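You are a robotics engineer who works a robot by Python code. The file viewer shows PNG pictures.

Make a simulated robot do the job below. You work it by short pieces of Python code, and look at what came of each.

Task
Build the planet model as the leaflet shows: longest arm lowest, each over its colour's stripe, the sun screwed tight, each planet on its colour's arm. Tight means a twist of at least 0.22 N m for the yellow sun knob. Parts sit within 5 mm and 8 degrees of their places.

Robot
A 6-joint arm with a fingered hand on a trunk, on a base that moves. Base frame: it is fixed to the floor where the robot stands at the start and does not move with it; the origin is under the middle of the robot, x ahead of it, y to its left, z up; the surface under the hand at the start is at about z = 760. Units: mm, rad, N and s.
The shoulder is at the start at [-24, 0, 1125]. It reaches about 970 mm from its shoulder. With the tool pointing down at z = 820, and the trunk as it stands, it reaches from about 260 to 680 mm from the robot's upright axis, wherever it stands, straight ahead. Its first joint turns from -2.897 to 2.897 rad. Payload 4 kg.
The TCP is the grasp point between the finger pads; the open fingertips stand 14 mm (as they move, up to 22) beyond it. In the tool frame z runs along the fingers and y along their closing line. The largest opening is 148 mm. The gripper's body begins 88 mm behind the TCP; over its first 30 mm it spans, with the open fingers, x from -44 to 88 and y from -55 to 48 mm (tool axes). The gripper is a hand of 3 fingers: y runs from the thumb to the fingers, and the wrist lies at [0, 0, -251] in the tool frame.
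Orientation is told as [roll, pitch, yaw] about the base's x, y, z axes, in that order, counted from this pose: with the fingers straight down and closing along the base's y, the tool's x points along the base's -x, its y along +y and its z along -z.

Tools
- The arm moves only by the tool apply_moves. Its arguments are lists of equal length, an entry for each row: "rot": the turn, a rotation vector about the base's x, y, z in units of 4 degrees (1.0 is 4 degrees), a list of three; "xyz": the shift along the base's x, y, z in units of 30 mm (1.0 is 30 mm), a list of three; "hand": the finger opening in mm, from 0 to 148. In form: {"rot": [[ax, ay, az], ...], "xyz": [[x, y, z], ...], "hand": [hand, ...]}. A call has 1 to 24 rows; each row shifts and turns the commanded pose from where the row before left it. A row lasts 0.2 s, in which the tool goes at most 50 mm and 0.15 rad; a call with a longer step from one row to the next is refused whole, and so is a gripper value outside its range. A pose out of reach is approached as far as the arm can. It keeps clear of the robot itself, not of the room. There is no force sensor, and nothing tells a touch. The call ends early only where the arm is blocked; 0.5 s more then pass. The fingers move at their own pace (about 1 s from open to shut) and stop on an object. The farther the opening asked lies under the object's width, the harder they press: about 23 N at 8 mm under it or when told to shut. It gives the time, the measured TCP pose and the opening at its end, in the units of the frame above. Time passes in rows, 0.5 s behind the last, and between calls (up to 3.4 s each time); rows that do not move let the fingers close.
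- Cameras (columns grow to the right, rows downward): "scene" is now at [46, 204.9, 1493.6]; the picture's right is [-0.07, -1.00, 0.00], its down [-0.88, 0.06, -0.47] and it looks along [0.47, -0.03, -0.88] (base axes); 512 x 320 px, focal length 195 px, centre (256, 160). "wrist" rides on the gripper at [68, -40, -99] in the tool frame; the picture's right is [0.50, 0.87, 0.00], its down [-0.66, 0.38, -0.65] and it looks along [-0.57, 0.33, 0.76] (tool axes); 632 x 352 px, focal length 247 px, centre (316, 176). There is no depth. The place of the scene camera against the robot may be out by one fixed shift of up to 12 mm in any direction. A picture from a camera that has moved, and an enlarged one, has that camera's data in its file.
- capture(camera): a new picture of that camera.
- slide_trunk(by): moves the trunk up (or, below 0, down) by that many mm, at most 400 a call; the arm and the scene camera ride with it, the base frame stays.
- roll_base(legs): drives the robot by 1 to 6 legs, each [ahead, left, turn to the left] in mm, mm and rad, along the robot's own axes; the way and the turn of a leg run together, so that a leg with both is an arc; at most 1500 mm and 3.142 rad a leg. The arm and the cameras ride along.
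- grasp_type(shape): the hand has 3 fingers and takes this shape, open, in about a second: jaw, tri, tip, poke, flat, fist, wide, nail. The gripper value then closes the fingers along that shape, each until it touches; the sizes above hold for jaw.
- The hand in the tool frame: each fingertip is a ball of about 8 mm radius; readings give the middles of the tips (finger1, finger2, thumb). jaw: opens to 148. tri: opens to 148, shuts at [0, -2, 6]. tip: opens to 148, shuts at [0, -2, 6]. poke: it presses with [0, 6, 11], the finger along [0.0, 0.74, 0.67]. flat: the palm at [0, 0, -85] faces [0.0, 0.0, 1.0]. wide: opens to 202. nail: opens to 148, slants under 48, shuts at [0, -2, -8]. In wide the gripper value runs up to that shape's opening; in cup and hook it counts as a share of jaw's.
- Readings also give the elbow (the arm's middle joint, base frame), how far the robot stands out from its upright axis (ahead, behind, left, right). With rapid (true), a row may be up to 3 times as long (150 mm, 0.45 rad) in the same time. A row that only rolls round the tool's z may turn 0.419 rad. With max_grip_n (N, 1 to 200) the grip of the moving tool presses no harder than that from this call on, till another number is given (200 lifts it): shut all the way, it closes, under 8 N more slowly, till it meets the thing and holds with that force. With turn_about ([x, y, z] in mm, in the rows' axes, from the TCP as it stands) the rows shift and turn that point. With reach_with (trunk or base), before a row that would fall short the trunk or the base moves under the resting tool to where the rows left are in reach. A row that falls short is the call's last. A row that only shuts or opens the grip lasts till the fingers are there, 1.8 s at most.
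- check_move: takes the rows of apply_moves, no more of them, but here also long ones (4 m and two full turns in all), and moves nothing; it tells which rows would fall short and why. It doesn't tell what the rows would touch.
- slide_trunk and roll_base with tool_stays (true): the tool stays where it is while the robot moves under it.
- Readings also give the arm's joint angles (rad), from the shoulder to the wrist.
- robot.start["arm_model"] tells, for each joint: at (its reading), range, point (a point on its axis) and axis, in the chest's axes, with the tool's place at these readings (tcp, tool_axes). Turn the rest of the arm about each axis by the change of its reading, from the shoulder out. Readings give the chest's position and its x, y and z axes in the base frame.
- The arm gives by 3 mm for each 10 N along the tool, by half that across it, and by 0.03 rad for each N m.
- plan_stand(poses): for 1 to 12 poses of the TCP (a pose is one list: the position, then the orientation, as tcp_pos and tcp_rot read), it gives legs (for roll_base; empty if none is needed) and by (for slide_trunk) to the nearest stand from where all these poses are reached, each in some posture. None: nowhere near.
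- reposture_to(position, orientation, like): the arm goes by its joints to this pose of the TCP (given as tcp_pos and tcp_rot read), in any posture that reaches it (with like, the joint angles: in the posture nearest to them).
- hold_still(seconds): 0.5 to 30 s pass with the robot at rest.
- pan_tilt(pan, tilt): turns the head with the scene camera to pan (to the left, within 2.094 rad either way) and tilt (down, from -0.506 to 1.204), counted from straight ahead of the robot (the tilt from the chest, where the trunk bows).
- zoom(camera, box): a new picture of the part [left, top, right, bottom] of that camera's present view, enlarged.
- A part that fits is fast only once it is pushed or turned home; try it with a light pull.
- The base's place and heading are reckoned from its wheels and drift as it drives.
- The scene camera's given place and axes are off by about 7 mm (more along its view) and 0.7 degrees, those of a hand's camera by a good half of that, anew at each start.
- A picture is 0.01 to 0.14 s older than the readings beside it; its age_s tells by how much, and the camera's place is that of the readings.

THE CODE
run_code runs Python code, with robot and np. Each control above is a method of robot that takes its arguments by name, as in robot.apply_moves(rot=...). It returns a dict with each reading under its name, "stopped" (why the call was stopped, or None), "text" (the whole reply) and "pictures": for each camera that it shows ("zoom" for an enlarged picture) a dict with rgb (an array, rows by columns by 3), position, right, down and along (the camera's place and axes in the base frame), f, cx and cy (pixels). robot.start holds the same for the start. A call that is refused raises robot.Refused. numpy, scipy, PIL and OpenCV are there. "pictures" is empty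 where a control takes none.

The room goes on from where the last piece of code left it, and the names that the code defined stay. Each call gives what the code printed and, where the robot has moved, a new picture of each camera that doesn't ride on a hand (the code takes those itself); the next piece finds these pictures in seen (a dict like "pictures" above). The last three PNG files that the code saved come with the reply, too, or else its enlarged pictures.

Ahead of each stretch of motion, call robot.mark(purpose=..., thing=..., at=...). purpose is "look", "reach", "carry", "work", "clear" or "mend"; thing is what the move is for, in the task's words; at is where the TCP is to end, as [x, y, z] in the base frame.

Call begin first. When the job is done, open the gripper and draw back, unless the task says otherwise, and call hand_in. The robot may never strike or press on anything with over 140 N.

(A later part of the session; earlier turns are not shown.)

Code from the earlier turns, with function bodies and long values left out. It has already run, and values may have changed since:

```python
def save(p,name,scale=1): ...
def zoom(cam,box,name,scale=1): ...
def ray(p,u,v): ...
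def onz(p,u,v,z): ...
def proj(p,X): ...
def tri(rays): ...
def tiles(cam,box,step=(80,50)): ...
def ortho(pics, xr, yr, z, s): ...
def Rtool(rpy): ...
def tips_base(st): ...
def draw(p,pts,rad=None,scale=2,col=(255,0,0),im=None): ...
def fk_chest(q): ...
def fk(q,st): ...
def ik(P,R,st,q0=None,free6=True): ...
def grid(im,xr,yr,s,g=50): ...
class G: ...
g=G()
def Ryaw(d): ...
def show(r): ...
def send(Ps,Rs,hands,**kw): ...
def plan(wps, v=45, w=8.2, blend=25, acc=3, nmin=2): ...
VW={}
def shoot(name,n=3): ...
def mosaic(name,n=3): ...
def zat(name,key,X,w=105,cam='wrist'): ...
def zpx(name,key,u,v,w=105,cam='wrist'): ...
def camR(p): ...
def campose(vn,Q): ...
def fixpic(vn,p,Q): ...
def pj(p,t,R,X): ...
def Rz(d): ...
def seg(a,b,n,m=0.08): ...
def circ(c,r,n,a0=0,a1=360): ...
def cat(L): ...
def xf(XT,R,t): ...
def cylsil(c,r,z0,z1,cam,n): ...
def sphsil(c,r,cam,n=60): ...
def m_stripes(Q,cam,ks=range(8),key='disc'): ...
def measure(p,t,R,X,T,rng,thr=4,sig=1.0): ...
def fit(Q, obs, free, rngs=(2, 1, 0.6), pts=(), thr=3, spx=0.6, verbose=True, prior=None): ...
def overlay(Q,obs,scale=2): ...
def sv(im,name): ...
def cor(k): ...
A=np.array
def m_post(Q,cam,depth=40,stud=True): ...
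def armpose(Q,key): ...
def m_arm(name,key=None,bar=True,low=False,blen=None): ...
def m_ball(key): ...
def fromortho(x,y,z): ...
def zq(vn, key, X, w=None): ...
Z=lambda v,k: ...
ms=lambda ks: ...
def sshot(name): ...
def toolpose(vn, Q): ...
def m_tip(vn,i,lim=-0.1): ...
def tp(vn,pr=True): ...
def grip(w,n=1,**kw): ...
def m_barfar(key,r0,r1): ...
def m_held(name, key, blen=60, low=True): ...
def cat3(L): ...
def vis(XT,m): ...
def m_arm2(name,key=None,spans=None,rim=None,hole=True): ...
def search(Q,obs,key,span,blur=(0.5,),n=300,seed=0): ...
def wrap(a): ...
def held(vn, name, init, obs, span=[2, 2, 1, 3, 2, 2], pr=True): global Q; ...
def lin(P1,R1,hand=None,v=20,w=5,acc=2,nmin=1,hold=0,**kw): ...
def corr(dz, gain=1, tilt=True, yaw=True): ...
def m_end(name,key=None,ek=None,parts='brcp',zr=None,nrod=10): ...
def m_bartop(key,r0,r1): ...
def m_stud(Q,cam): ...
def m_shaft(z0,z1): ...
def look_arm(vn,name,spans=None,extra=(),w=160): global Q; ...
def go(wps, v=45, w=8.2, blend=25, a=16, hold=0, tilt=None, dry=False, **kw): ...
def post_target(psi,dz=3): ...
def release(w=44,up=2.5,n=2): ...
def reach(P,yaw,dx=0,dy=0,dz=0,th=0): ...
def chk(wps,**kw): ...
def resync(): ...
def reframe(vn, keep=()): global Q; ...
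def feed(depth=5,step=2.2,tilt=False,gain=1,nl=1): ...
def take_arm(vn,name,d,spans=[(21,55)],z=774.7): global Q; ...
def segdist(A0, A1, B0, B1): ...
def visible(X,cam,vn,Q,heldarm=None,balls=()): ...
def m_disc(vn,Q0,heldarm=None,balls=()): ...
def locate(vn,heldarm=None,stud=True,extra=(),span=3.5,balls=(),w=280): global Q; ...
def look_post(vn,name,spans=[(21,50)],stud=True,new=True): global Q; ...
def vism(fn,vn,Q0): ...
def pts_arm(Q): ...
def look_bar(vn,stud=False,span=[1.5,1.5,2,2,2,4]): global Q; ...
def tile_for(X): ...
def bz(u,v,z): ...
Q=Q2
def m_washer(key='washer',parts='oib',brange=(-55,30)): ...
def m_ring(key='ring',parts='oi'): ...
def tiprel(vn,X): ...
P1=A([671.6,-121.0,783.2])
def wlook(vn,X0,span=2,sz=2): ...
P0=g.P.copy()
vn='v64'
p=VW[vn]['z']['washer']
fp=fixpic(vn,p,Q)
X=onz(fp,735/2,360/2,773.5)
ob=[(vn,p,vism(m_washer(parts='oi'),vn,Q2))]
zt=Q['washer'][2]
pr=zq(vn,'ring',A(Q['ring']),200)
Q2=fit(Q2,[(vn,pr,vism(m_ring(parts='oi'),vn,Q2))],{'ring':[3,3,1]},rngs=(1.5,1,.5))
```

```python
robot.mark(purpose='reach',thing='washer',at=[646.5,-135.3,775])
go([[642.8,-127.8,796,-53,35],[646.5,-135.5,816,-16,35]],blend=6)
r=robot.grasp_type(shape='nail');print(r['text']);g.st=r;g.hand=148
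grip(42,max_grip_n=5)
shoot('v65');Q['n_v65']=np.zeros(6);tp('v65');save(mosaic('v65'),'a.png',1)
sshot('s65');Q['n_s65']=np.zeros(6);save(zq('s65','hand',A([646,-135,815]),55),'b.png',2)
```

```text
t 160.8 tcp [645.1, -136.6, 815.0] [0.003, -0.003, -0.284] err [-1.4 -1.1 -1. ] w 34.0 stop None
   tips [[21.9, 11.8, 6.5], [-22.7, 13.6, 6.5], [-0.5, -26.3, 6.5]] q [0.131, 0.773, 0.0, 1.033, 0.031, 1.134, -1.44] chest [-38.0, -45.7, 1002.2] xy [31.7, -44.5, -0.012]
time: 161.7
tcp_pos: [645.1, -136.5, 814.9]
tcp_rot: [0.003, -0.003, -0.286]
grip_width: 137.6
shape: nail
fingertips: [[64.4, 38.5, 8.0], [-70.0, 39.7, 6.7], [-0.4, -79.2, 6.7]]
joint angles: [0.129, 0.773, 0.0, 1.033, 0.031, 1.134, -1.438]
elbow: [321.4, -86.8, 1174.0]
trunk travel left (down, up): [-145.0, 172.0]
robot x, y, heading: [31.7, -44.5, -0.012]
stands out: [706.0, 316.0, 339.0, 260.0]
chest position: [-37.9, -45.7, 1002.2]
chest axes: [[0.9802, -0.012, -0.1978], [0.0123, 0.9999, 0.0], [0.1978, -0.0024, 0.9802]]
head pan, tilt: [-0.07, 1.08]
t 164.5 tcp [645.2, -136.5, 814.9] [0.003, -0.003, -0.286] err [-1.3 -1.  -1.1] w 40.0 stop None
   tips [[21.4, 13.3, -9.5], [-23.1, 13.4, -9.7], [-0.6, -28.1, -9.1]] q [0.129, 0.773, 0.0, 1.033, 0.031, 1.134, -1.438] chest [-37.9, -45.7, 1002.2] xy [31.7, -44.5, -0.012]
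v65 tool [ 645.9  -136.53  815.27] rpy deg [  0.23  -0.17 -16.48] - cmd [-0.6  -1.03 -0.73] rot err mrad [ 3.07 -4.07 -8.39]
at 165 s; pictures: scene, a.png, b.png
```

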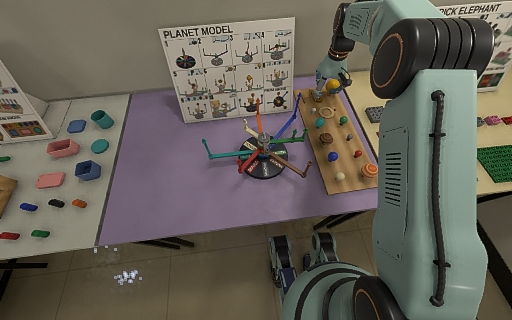

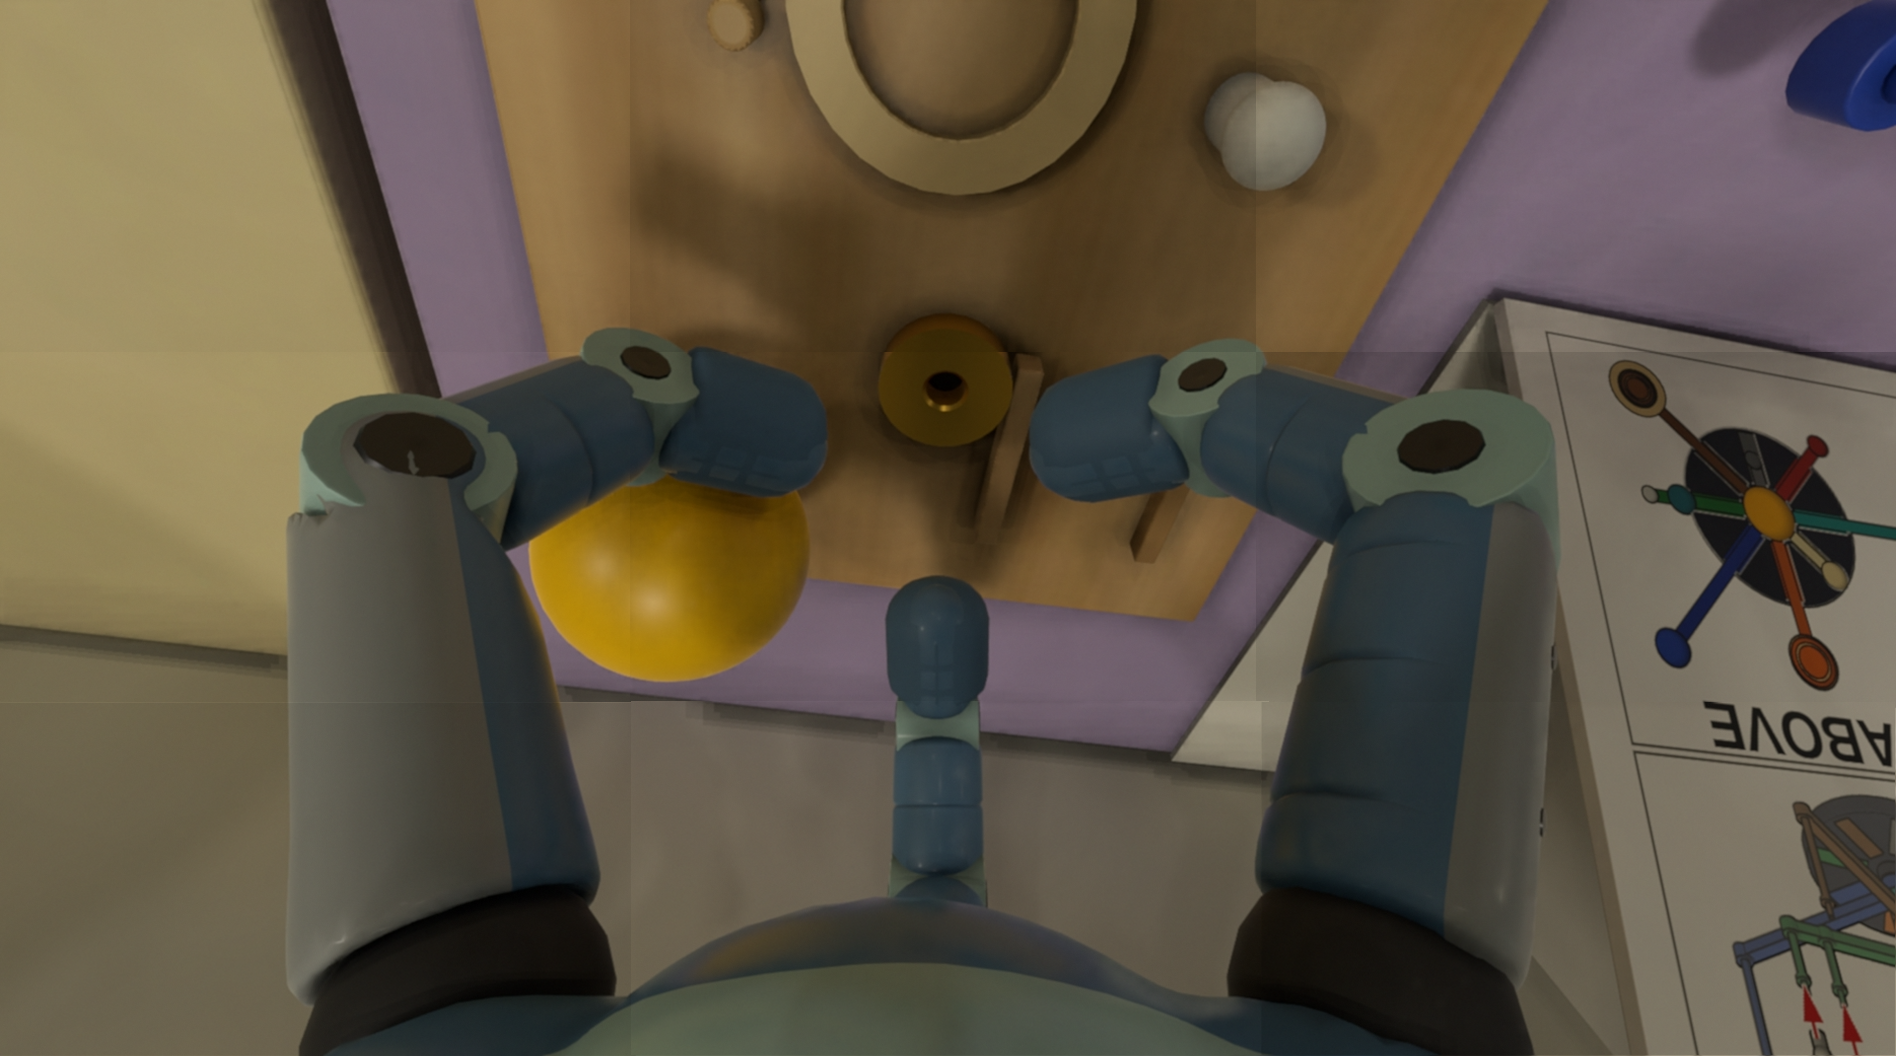

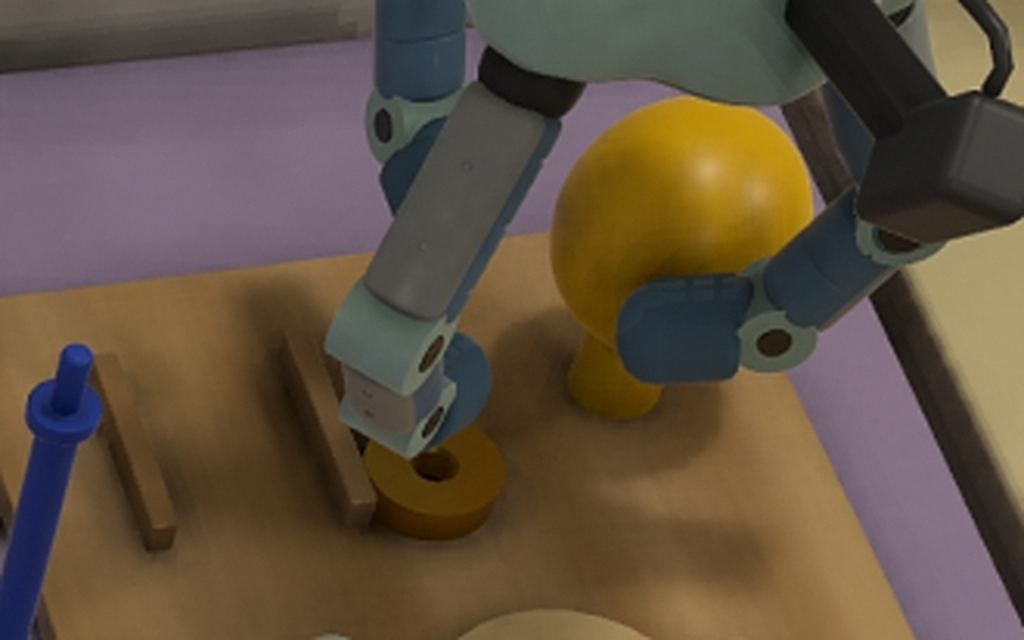

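```python
vn='v65';p=zq(vn,'washer',A(Q['washer']),120);Q2=search(Q,[(vn,p,m_washer(parts='oi'))],'washer',[2,2,.01]);Q2=fit(Q2,[(vn,p,m_washer(parts='oi'))],{'washer':[5,5,2]},rngs=(1.5,1,.5))
P,R=toolpose(vn,Q);bias=P-g.P;Wv=Q2['washer']
T=A([Wv[0]-3,Wv[1]-2.6,Wv[2]-7.7+0.5])-bias*A([.5,.5,1]);print(T)
go([[T[0],T[1],T[2]+16,-17.6,48],[T[0],T[1],T[2],-17.6,48,6]],blend=8)
wlook('v66',Wv,2,2)
sshot('s66');Q['n_s66']=np.zeros(6);save(zq('s66','washer',A(Q['washer']),40),'b.png',2)
```

```text
fit: [(80, 0.21)]
   washer [ 650.45 -133.09  774.19] +- [0.13 0.04 0.23]
[ 647.75 -135.17  767.72]
t 166.1 tcp [648.0, -135.1, 768.6] [0.004, -0.004, -0.308] err [0.25 0.07 0.88] w 48.1 stop None
   tips [[26.9, 16.0, -7.5], [-26.4, 16.3, -8.8], [0.8, -32.2, -8.3]] q [0.127, 0.84, 0.0, 1.042, 0.033, 1.058, -1.415] chest [-38.1, -45.7, 1002.2] xy [31.7, -44.5, -0.012]
v66 tool [ 648.08 -135.4   766.86] rpy deg [  0.23  -0.25 -17.62] - cmd [ 0.33 -0.22 -0.86] rot err mrad [ 2.59 -5.35 -0.28]
fit: [(84, 0.18)]
   washer [ 650.89 -131.69  773.25] +- [0.14 0.04 0.17]
in tool [-1.59  4.41 -6.36]
  tip r 30.8 az 140 dz 1.1
  tip r 27.5 az 8 dz 2.6
  tip r 36.7 az -111 dz 1.8
at 166 s; pictures: scene, a.png, b.png
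```

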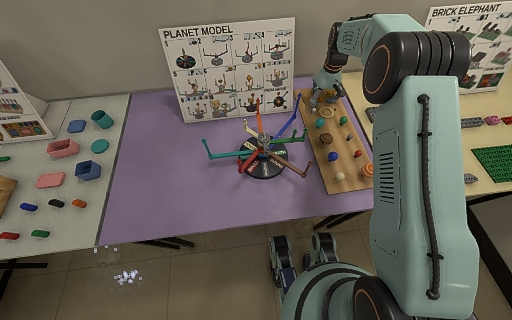

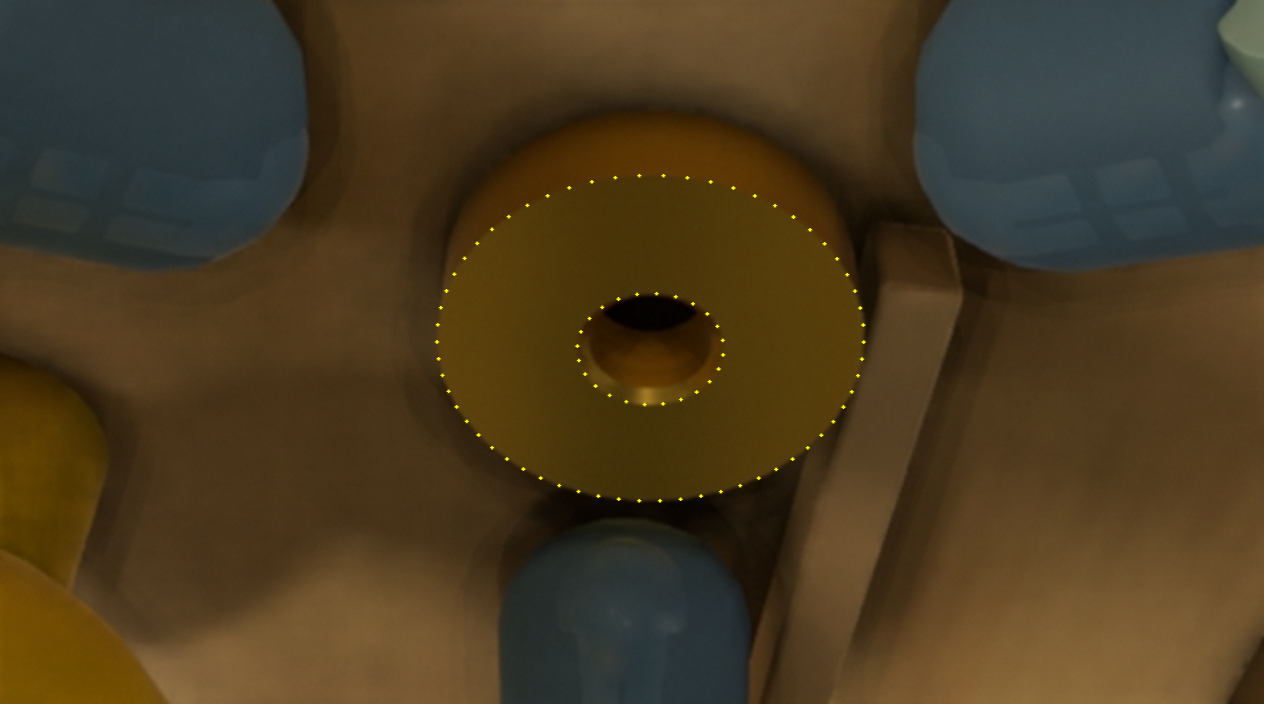

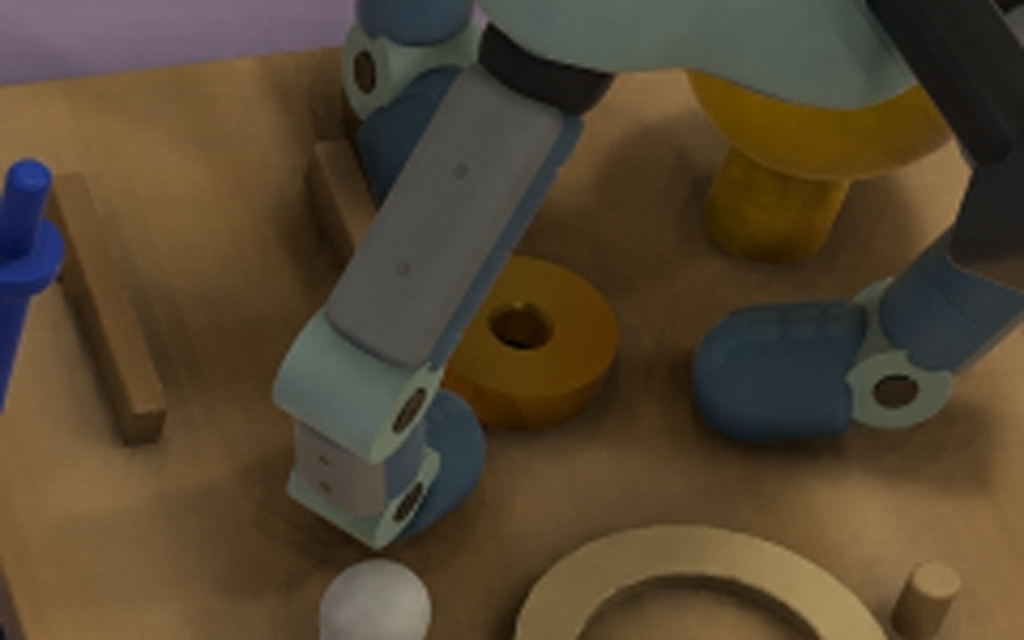

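```python
P1=g.P+A([-2.2,-0.6,-2.2])
send([P1,P1],[g.R]*2,[48,48])
grip(0,max_grip_n=5)
wlook('v67',A(Q['washer'])+[-3,-2,0],4,2)
sshot('s67');Q['n_s67']=np.zeros(6);save(zq('s67','washer',A(Q['washer']),40),'b.png',2)
```

```text
t 166.7 tcp [646.4, -135.2, 767.4] [0.006, -0.005, -0.306] err [0.85 0.57 1.88] w 48.5 stop None
   tips [[27.2, 15.5, -9.8], [-28.1, 15.3, -7.9], [0.8, -32.2, -8.3]] q [0.129, 0.834, 0.0, 1.056, 0.033, 1.049, -1.419] chest [-38.1, -45.6, 1002.2] xy [31.8, -44.5, -0.012]
t 167.4 tcp [645.8, -135.5, 766.3] [0.004, -0.004, -0.308] err [0.25 0.27 0.78] w 37.2 stop None
   tips [[21.8, 12.6, -8.6], [-21.8, 12.7, -9.0], [-0.5, -24.0, -9.2]] q [0.131, 0.834, 0.0, 1.058, 0.031, 1.051, -1.419] chest [-38.3, -45.7, 1002.1] xy [31.7, -44.5, -0.012]
v67 tool [ 646.79 -137.7   766.27] rpy deg [  0.16  -0.14 -17.71] - cmd [ 1.24 -1.92  0.75] rot err mrad [ 1.9  -3.14 -1.99]
fit: [(70, 0.16)]
   washer [ 652.12 -132.77  773.28] +- [0.17 0.05 0.2 ]
in tool [-3.6   6.33 -6.98]
  tip r 26.2 az 148 dz 1.6
  tip r 19.3 az 2 dz 2.1
  tip r 30.5 az -114 dz 2.1
at 167 s; pictures: scene, a.png, b.png
```

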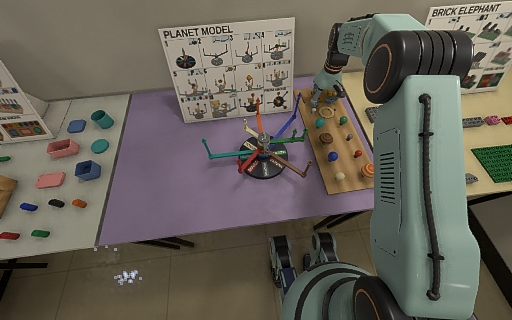

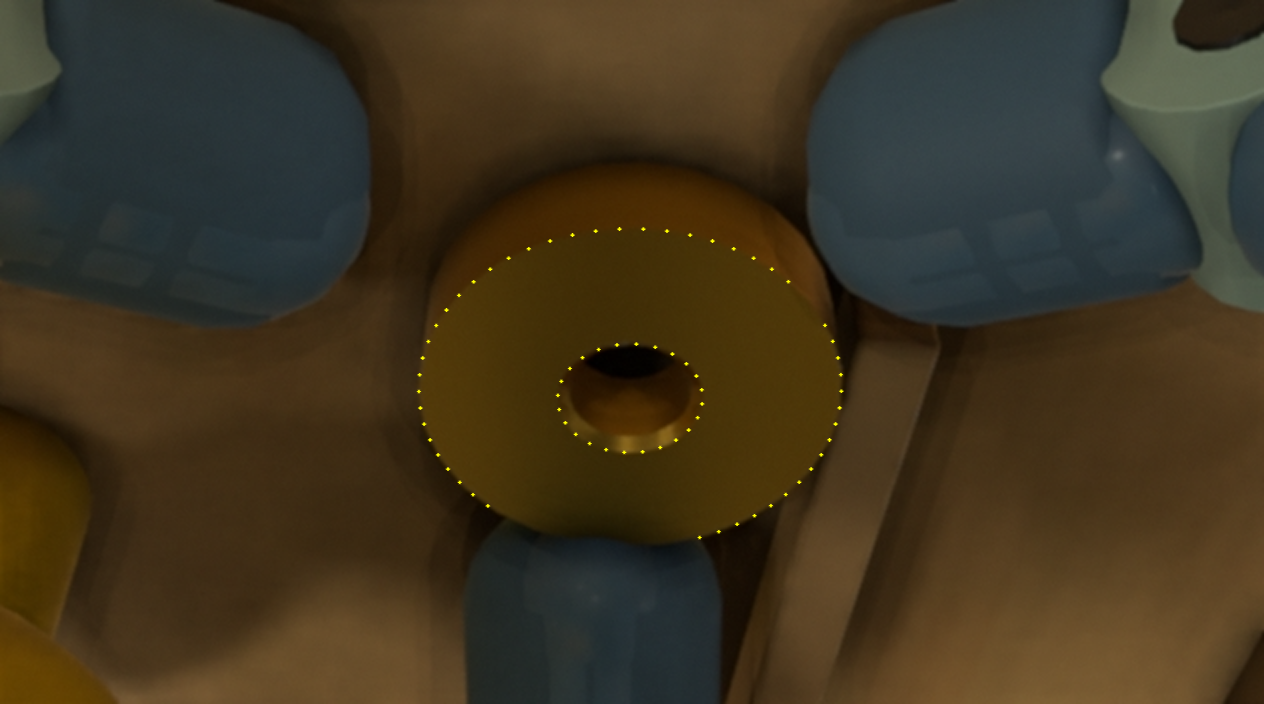

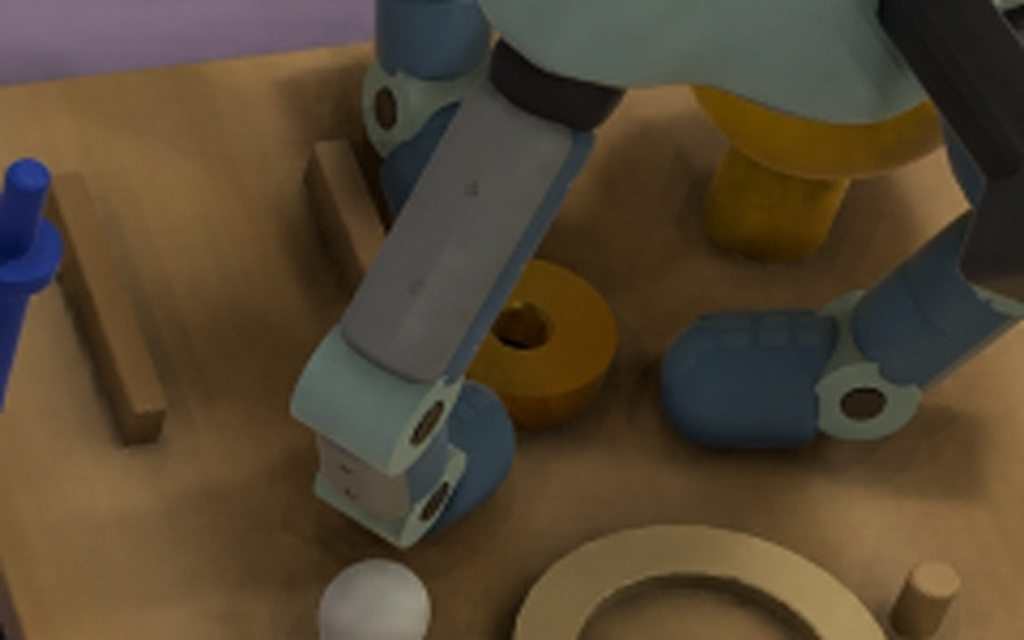

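```python
r=robot.capture(camera='wrist');print(r['text'])
g.st={**g.st,**{k:v for k,v in r.items() if k!='pictures'}}
wlook('v68',A(Q['washer'])+[-2,-1,0],4,2)
```

```text
taken
v68 tool [ 646.79 -137.7   766.27] rpy deg [  0.16  -0.14 -17.71] - cmd [ 1.24 -1.92  0.75] rot err mrad [ 1.9  -3.14 -1.99]
fit: [(72, 0.18)]
   washer [ 652.11 -132.77  773.3 ] +- [0.16 0.05 0.2 ]
in tool [-3.59  6.33 -7.  ]
  tip r 26.2 az 148 dz 1.6
  tip r 19.3 az 2 dz 2.1
  tip r 30.5 az -114 dz 2.1
at 167 s; pictures: a.png
```

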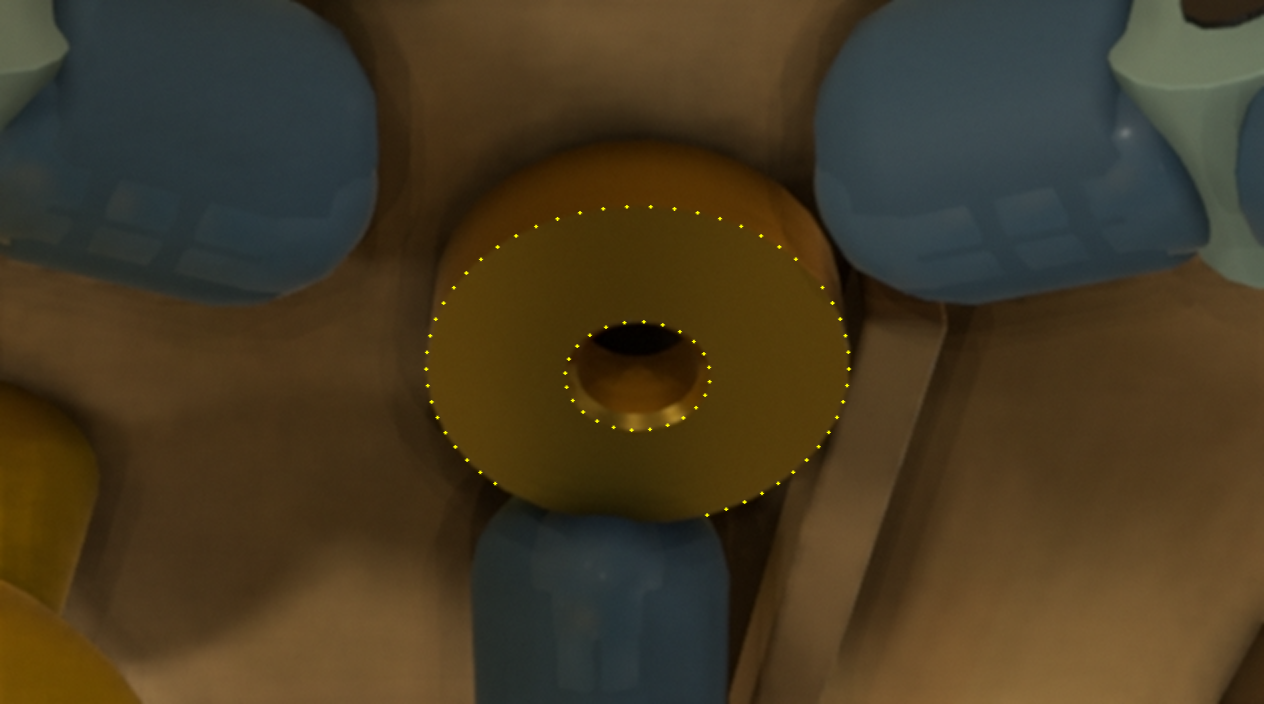

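```python
P1=g.P+A([0.5,0.5,0.8])
send([P1]*4,[g.R]*4,[0]*4,max_grip_n=6)
wlook('v69',A(Q['washer'])+[-2,-1.5,0],4,2)
sshot('s69');Q['n_s69']=np.zeros(6);save(zq('s69','washer',A(Q['washer']),40),'b.png',2)
```

```text
t 168.7 tcp [645.8, -134.5, 765.8] [0.004, -0.002, -0.308] err [-0.25  0.77 -0.52] w 28.1 stop None
   tips [[18.7, 10.1, -10.1], [-18.9, 10.0, -8.3], [0.3, -19.5, -10.1]] q [0.129, 0.836, 0.0, 1.054, 0.033, 1.051, -1.417] chest [-38.1, -45.7, 1002.1] xy [31.7, -44.5, -0.012]
v69 tool [ 646.11 -137.19  764.89] rpy deg [  0.28  -0.17 -17.76] - cmd [ 0.06 -1.91 -1.43] rot err mrad [ 3.71 -4.25 -2.87]
fit: [(50, 0.19)]
   washer [ 649.15 -134.3   773.  ] +- [0.21 0.06 0.24]
in tool [-2.04  3.71 -8.08]
  tip r 21.7 az 145 dz 2.0
  tip r 18.0 az 3 dz 0.3
  tip r 23.3 az -114 dz 1.9
at 169 s; pictures: scene, a.png, b.png
```

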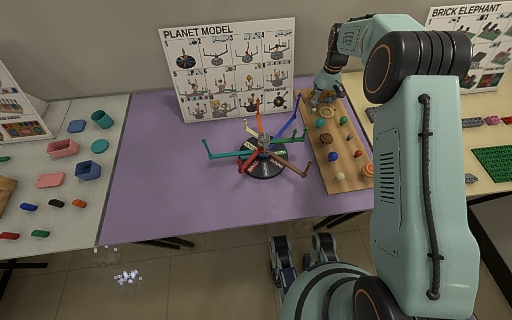

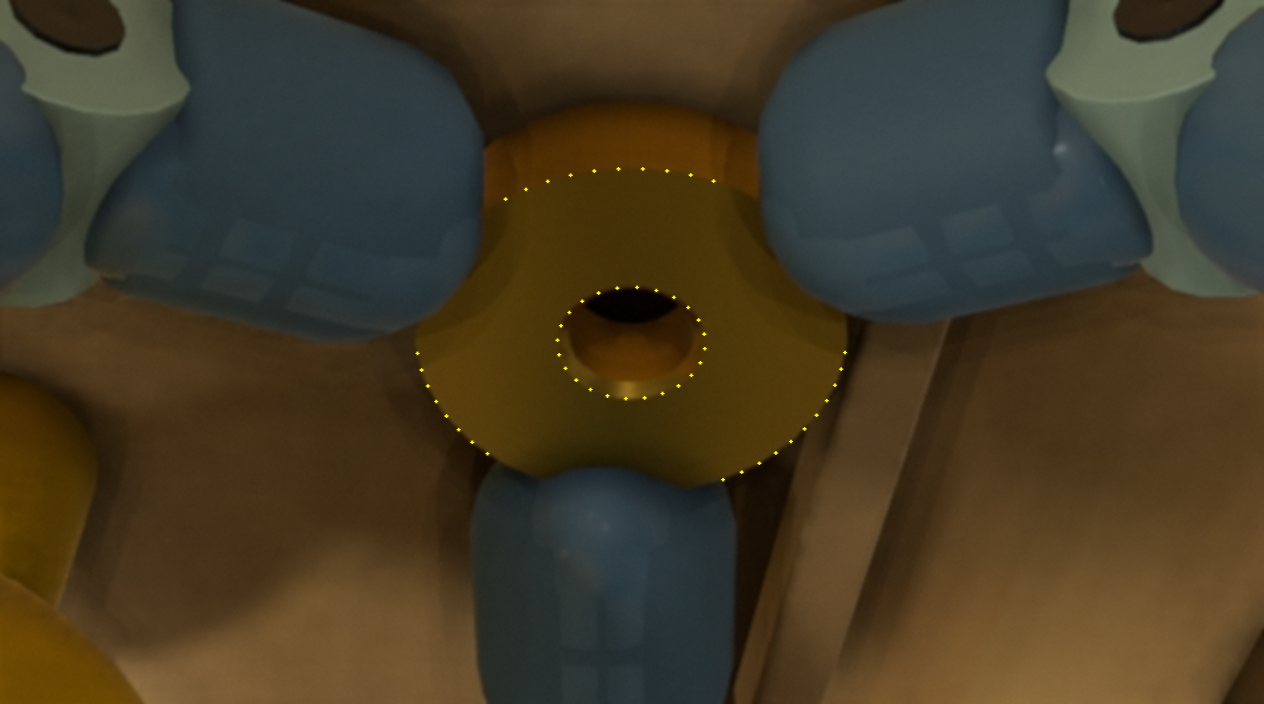

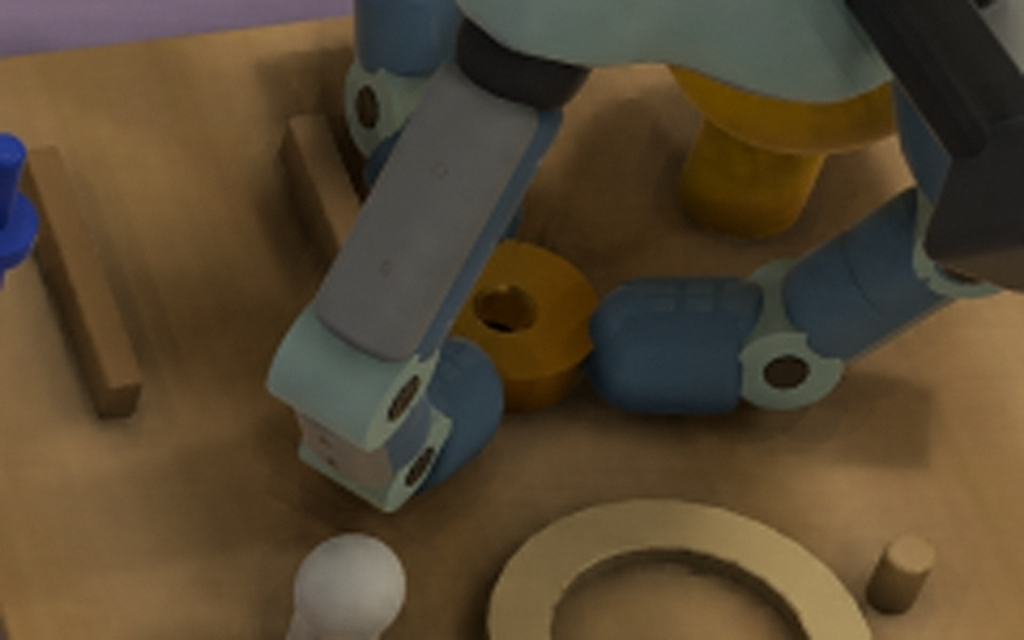

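```python
send([g.P]*3,[g.R]*3,[0]*3,max_grip_n=6)
robot.mark(purpose='carry',thing='washer',at=[413,118,875])
P0=g.P.copy()
send([P0+[0,0,z] for z in (3,9,16,20)],[g.R]*4,[0]*4)
wlook('v70',A(Q['washer'])+[-1,-1,19],3,4)
sshot('s70');Q['n_s70']=np.zeros(6);save(zq('s70','washer',A(Q['washer']),40),'b.png',2)
```

```text
t 169.5 tcp [645.8, -134.5, 766.1] [0.004, -0.002, -0.308] err [-0.25  0.77 -0.22] w 27.4 stop None
   tips [[18.0, 10.4, -8.9], [-18.9, 10.0, -8.3], [0.3, -19.5, -10.1]] q [0.129, 0.836, 0.0, 1.054, 0.033, 1.052, -1.417] chest [-38.1, -45.7, 1002.2] xy [31.7, -44.5, -0.012]
t 170.6 tcp [644.8, -135.3, 786.4] [0.004, -0.002, -0.308] err [-1.25 -0.03  0.08] w 26.3 stop None
   tips [[18.0, 10.4, -8.9], [-19.4, 11.0, -8.4], [0.2, -19.4, -9.1]] q [0.131, 0.808, 0.0, 1.051, 0.031, 1.082, -1.419] chest [-37.9, -45.7, 1002.2] xy [31.7, -44.5, -0.012]
v70 tool [ 645.07 -137.17  785.51] rpy deg [  0.22  -0.05 -17.73] - cmd [-0.98 -1.89 -0.81] rot err mrad [ 3.41 -1.94 -2.26]
fit: [(52, 0.51)]
   washer [ 647.75 -134.25  793.14] +- [0.24 0.07 0.28]
in tool [-1.66  3.63 -7.62]
  tip r 20.8 az 143 dz 1.3
  tip r 19.2 az 5 dz 0.8
  tip r 23.1 az -112 dz 1.4
at 171 s; pictures: scene, a.png, b.png
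```

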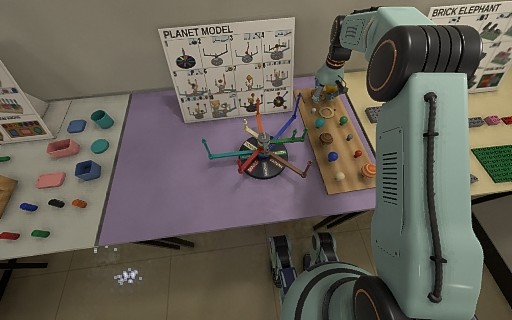

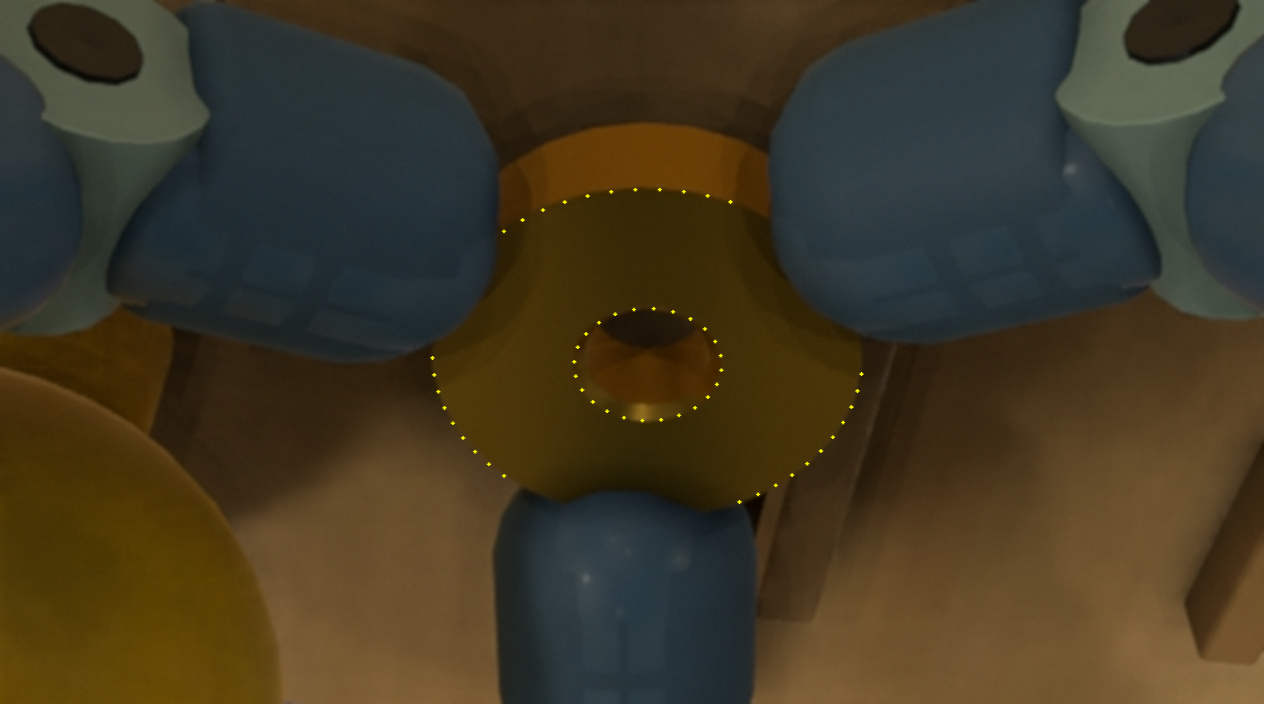

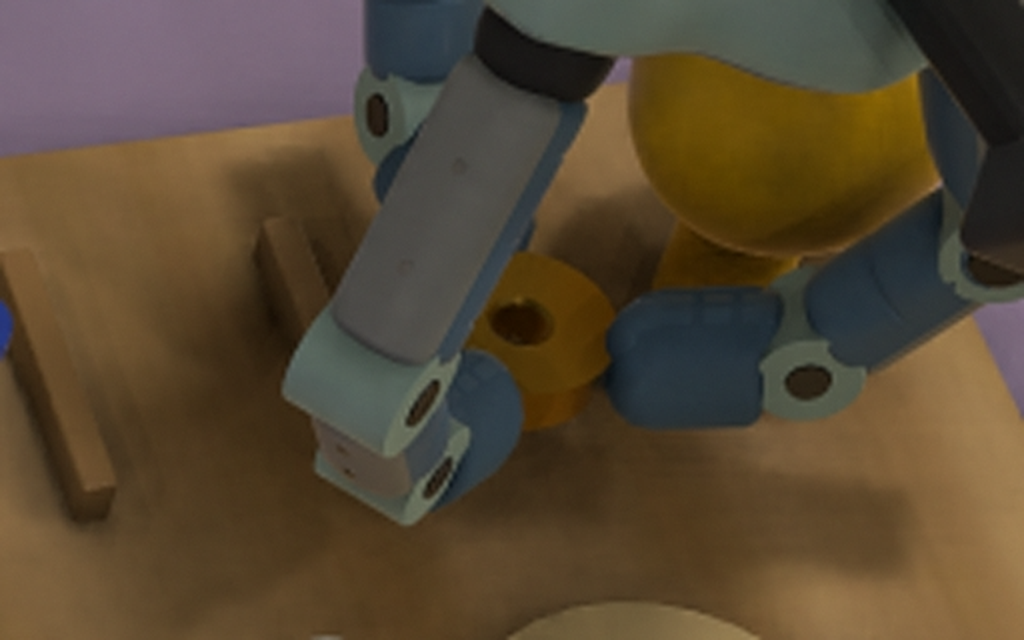

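```python
P,R=toolpose('v70',Q);inh=R.T@(Q['washer']-P)+A([0,0,7.7]);g.winh=inh   # bottom centre in tool frame
tgt=A([*Q['disc'][:2],Q['disc'][2]+Q['post'][3]]);print(tgt)
Rn=Ryaw(-22);T=tgt+[0,0,4]-Rn@inh-A([-0.3,-1.5,-0.3])
wps=[[g.P[0]-3,g.P[1]+2,860,-17.6,0,30],[622,-108,945,-18,0],[T[0]+10,T[1]-11,945,-22,0],[T[0],T[1],T[2]+10,-22,0,15],[T[0],T[1],T[2],-22,0,6]]
go(wps,v=40,a=12,blend=[25,35,25,4])
shoot('v71');Q['n_v71']=np.zeros(6);tp('v71');save(mosaic('v71'),'a.png',1)
sshot('s71');Q['n_s71']=np.zeros(6);save(zq('s71','post',tgt,45),'b.png',2)
```

```text
[412.99 117.99 901.41]
t 174.9 tcp [410.2, 118.7, 906.6] [-0.003, 0.003, -0.39] err [-0.19  1.95  0.81] w 26.5 stop None
   tips [[18.0, 10.4, -8.9], [-19.4, 11.0, -8.4], [-1.4, -17.7, -9.2]] q [-0.419, 0.136, 0.0, 1.913, -0.099, 0.916, -0.719] chest [-37.9, -45.7, 1002.2] xy [31.7, -44.5, -0.012]
v71 tool [409.01 116.53 906.27] rpy deg [ -0.01   0.1  -22.38] - cmd [-1.37 -0.22  0.47] rot err mrad [ 0.47  1.75 -6.61]
at 175 s; pictures: scene, a.png, b.png
```

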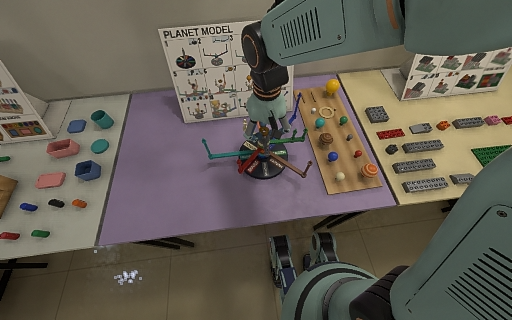

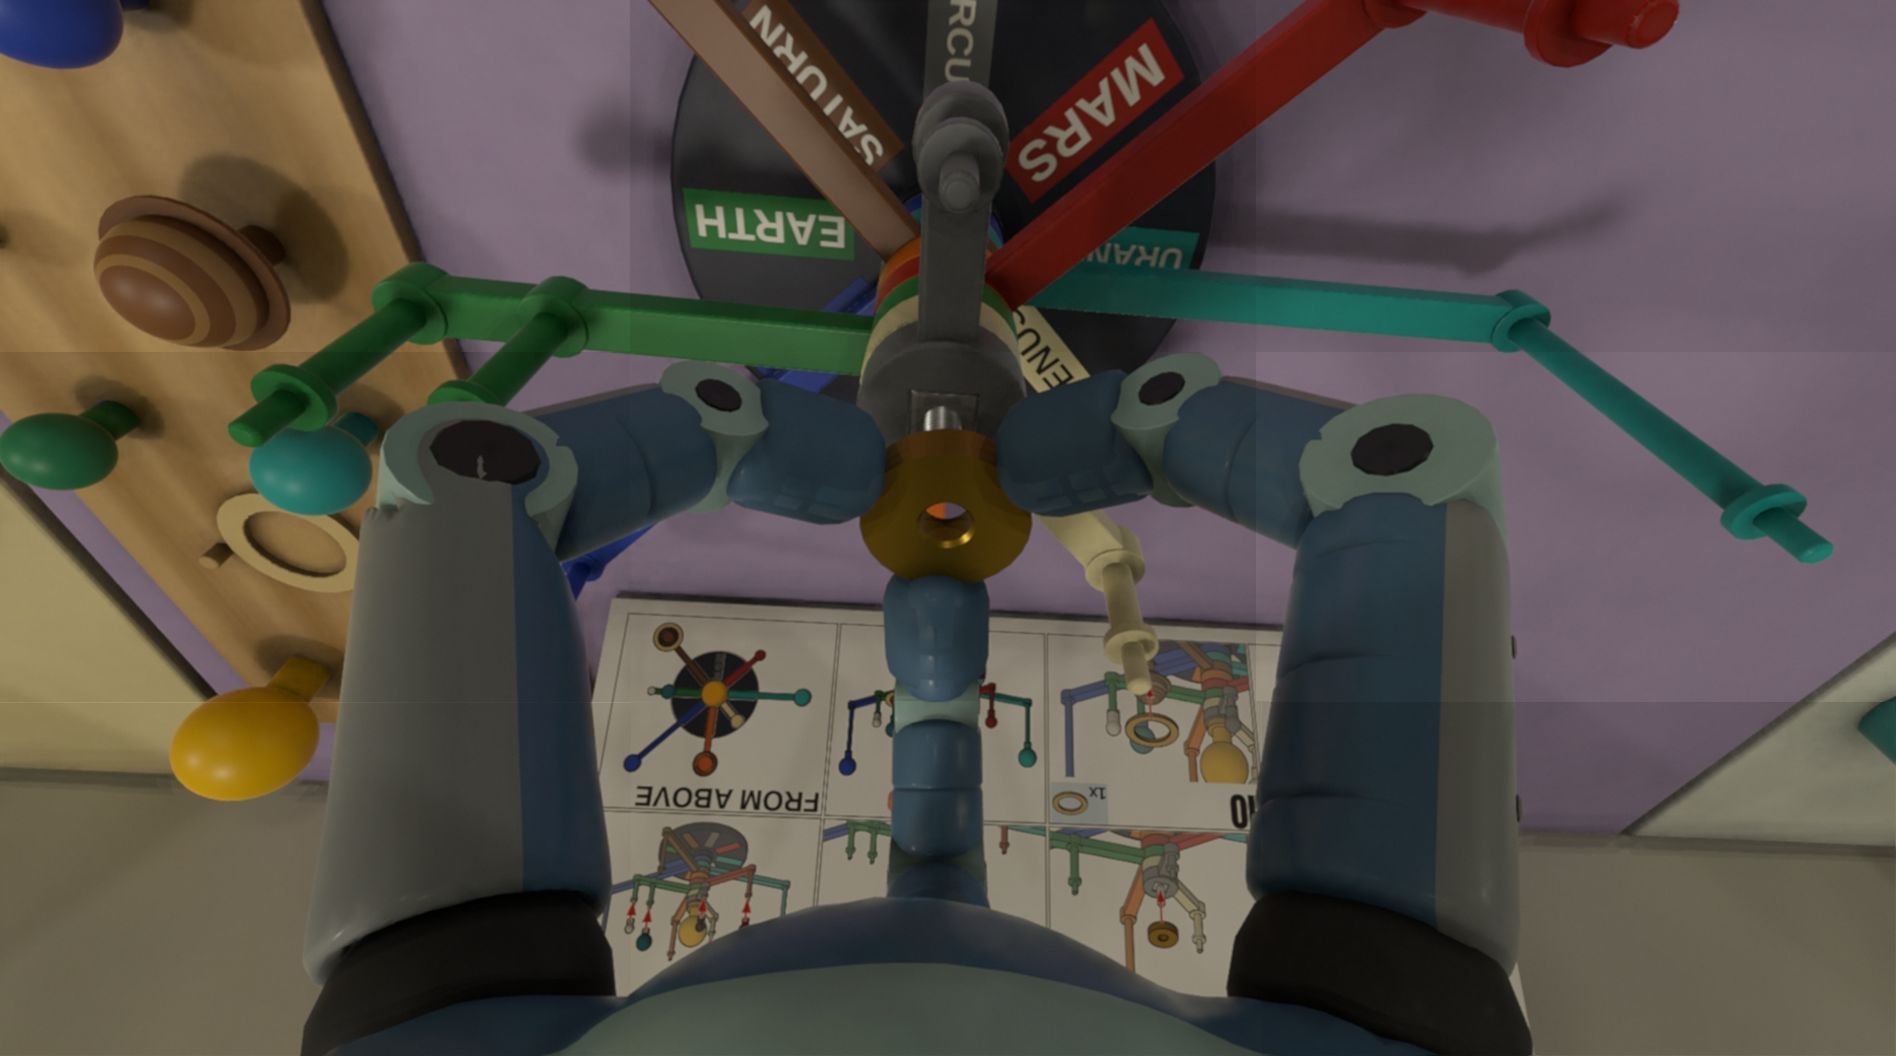

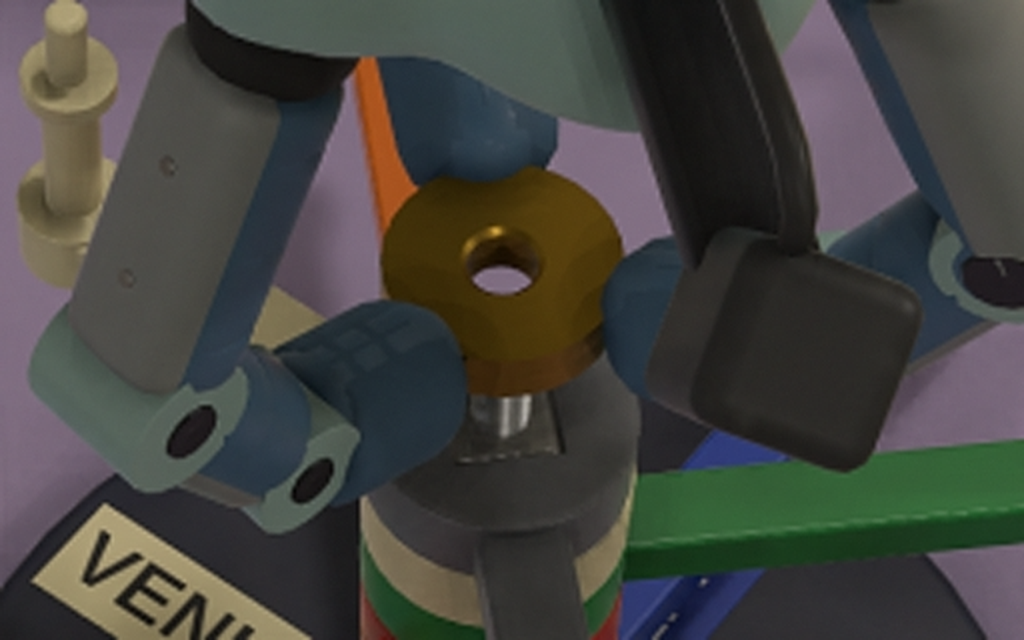

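```python
vn='v71'
r=locate(vn,stud=False);print(type(r),Q['n_v71']);tp(vn)
pw=zq(vn,'w',tgt+[0,0,0],110);save(pw,'a.png',2)
Q['hub8']=A([413.0,118.0,881.6]);Q['studb']=A([413.0,118.0,881.2])
def m_hubtop(Q,cam,rng=55):
    c=Q['hub8'];az=np.degrees(np.arctan2(cam[1]-c[1],cam[0]-c[0]))
    return xf(cat([circ([0,0,0],Q['hub'][0],30,az-rng,az+rng)]),np.eye(3),c)
def m_studside(Q,cam,z1=6):
    c=Q['studb'];az=np.degrees(np.arctan2(cam[1]-c[1],cam[0]-c[0]))
    return xf(cat([circ([0,0,0],3.92,12,az-75,az+75),cylsil([0,0],3.92,1,z1,cam-c,5)]),np.eye(3),c)
P,R=toolpose(vn,Q);Q['washer']=np.r_[P+R@(inh-[0,0,7.7]),0,0]
ps=VW['s71']['z']['post']
obs=[(vn,pw,vism(m_washer(parts='oib',brange=(-25,25)),vn,Q))]
Q2=search(Q,obs,'washer',[1.5,1.5,.01,.01,.01]);Q2=fit(Q2,obs,{'washer':[3,3,2,3,3]},rngs=(1.5,1,.5))
o2=[(vn,pw,m_hubtop),(vn,pw,m_studside)]
Q2=fit(Q2,o2,{'hub8':[2,2,.01],'studb':[2,2,.01]},rngs=(1.5,1,.5))
sv(overlay(Q2,obs+o2),'b.png')
```

```text
fit: [(84, 0.22)]
   n_v71 [-0.41  1.15  0.72 -0.87 -1.46  1.08] +- [0.56 0.55 0.42 2.33 2.   1.45]
v71 tool [410.51 116.12 906.54] rpy deg [ -0.01   0.05 -22.48] - cmd [ 0.12 -0.63  0.75] rot err mrad [ 0.18  0.83 -8.37]
<class 'list'> [-0.41  1.15  0.72 -0.87 -1.46  1.08]
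v71 tool [410.51 116.12 906.54] rpy deg [ -0.01   0.05 -22.48] - cmd [ 0.12 -0.63  0.75] rot err mrad [ 0.18  0.83 -8.37]
fit: [(60, 0.52)]
   washer [413.74 118.95 914.01  -0.14   0.58] +- [0.17 0.05 0.22 0.38 0.34]
fit: [(0, None), (17, 0.29)]
   hub8 [413.  118.  881.6] +- [2.   2.   0.01]
   studb [413.52 118.17 881.2 ] +- [0.06 0.05 0.01]
at 175 s; pictures: a.png, b.png
```

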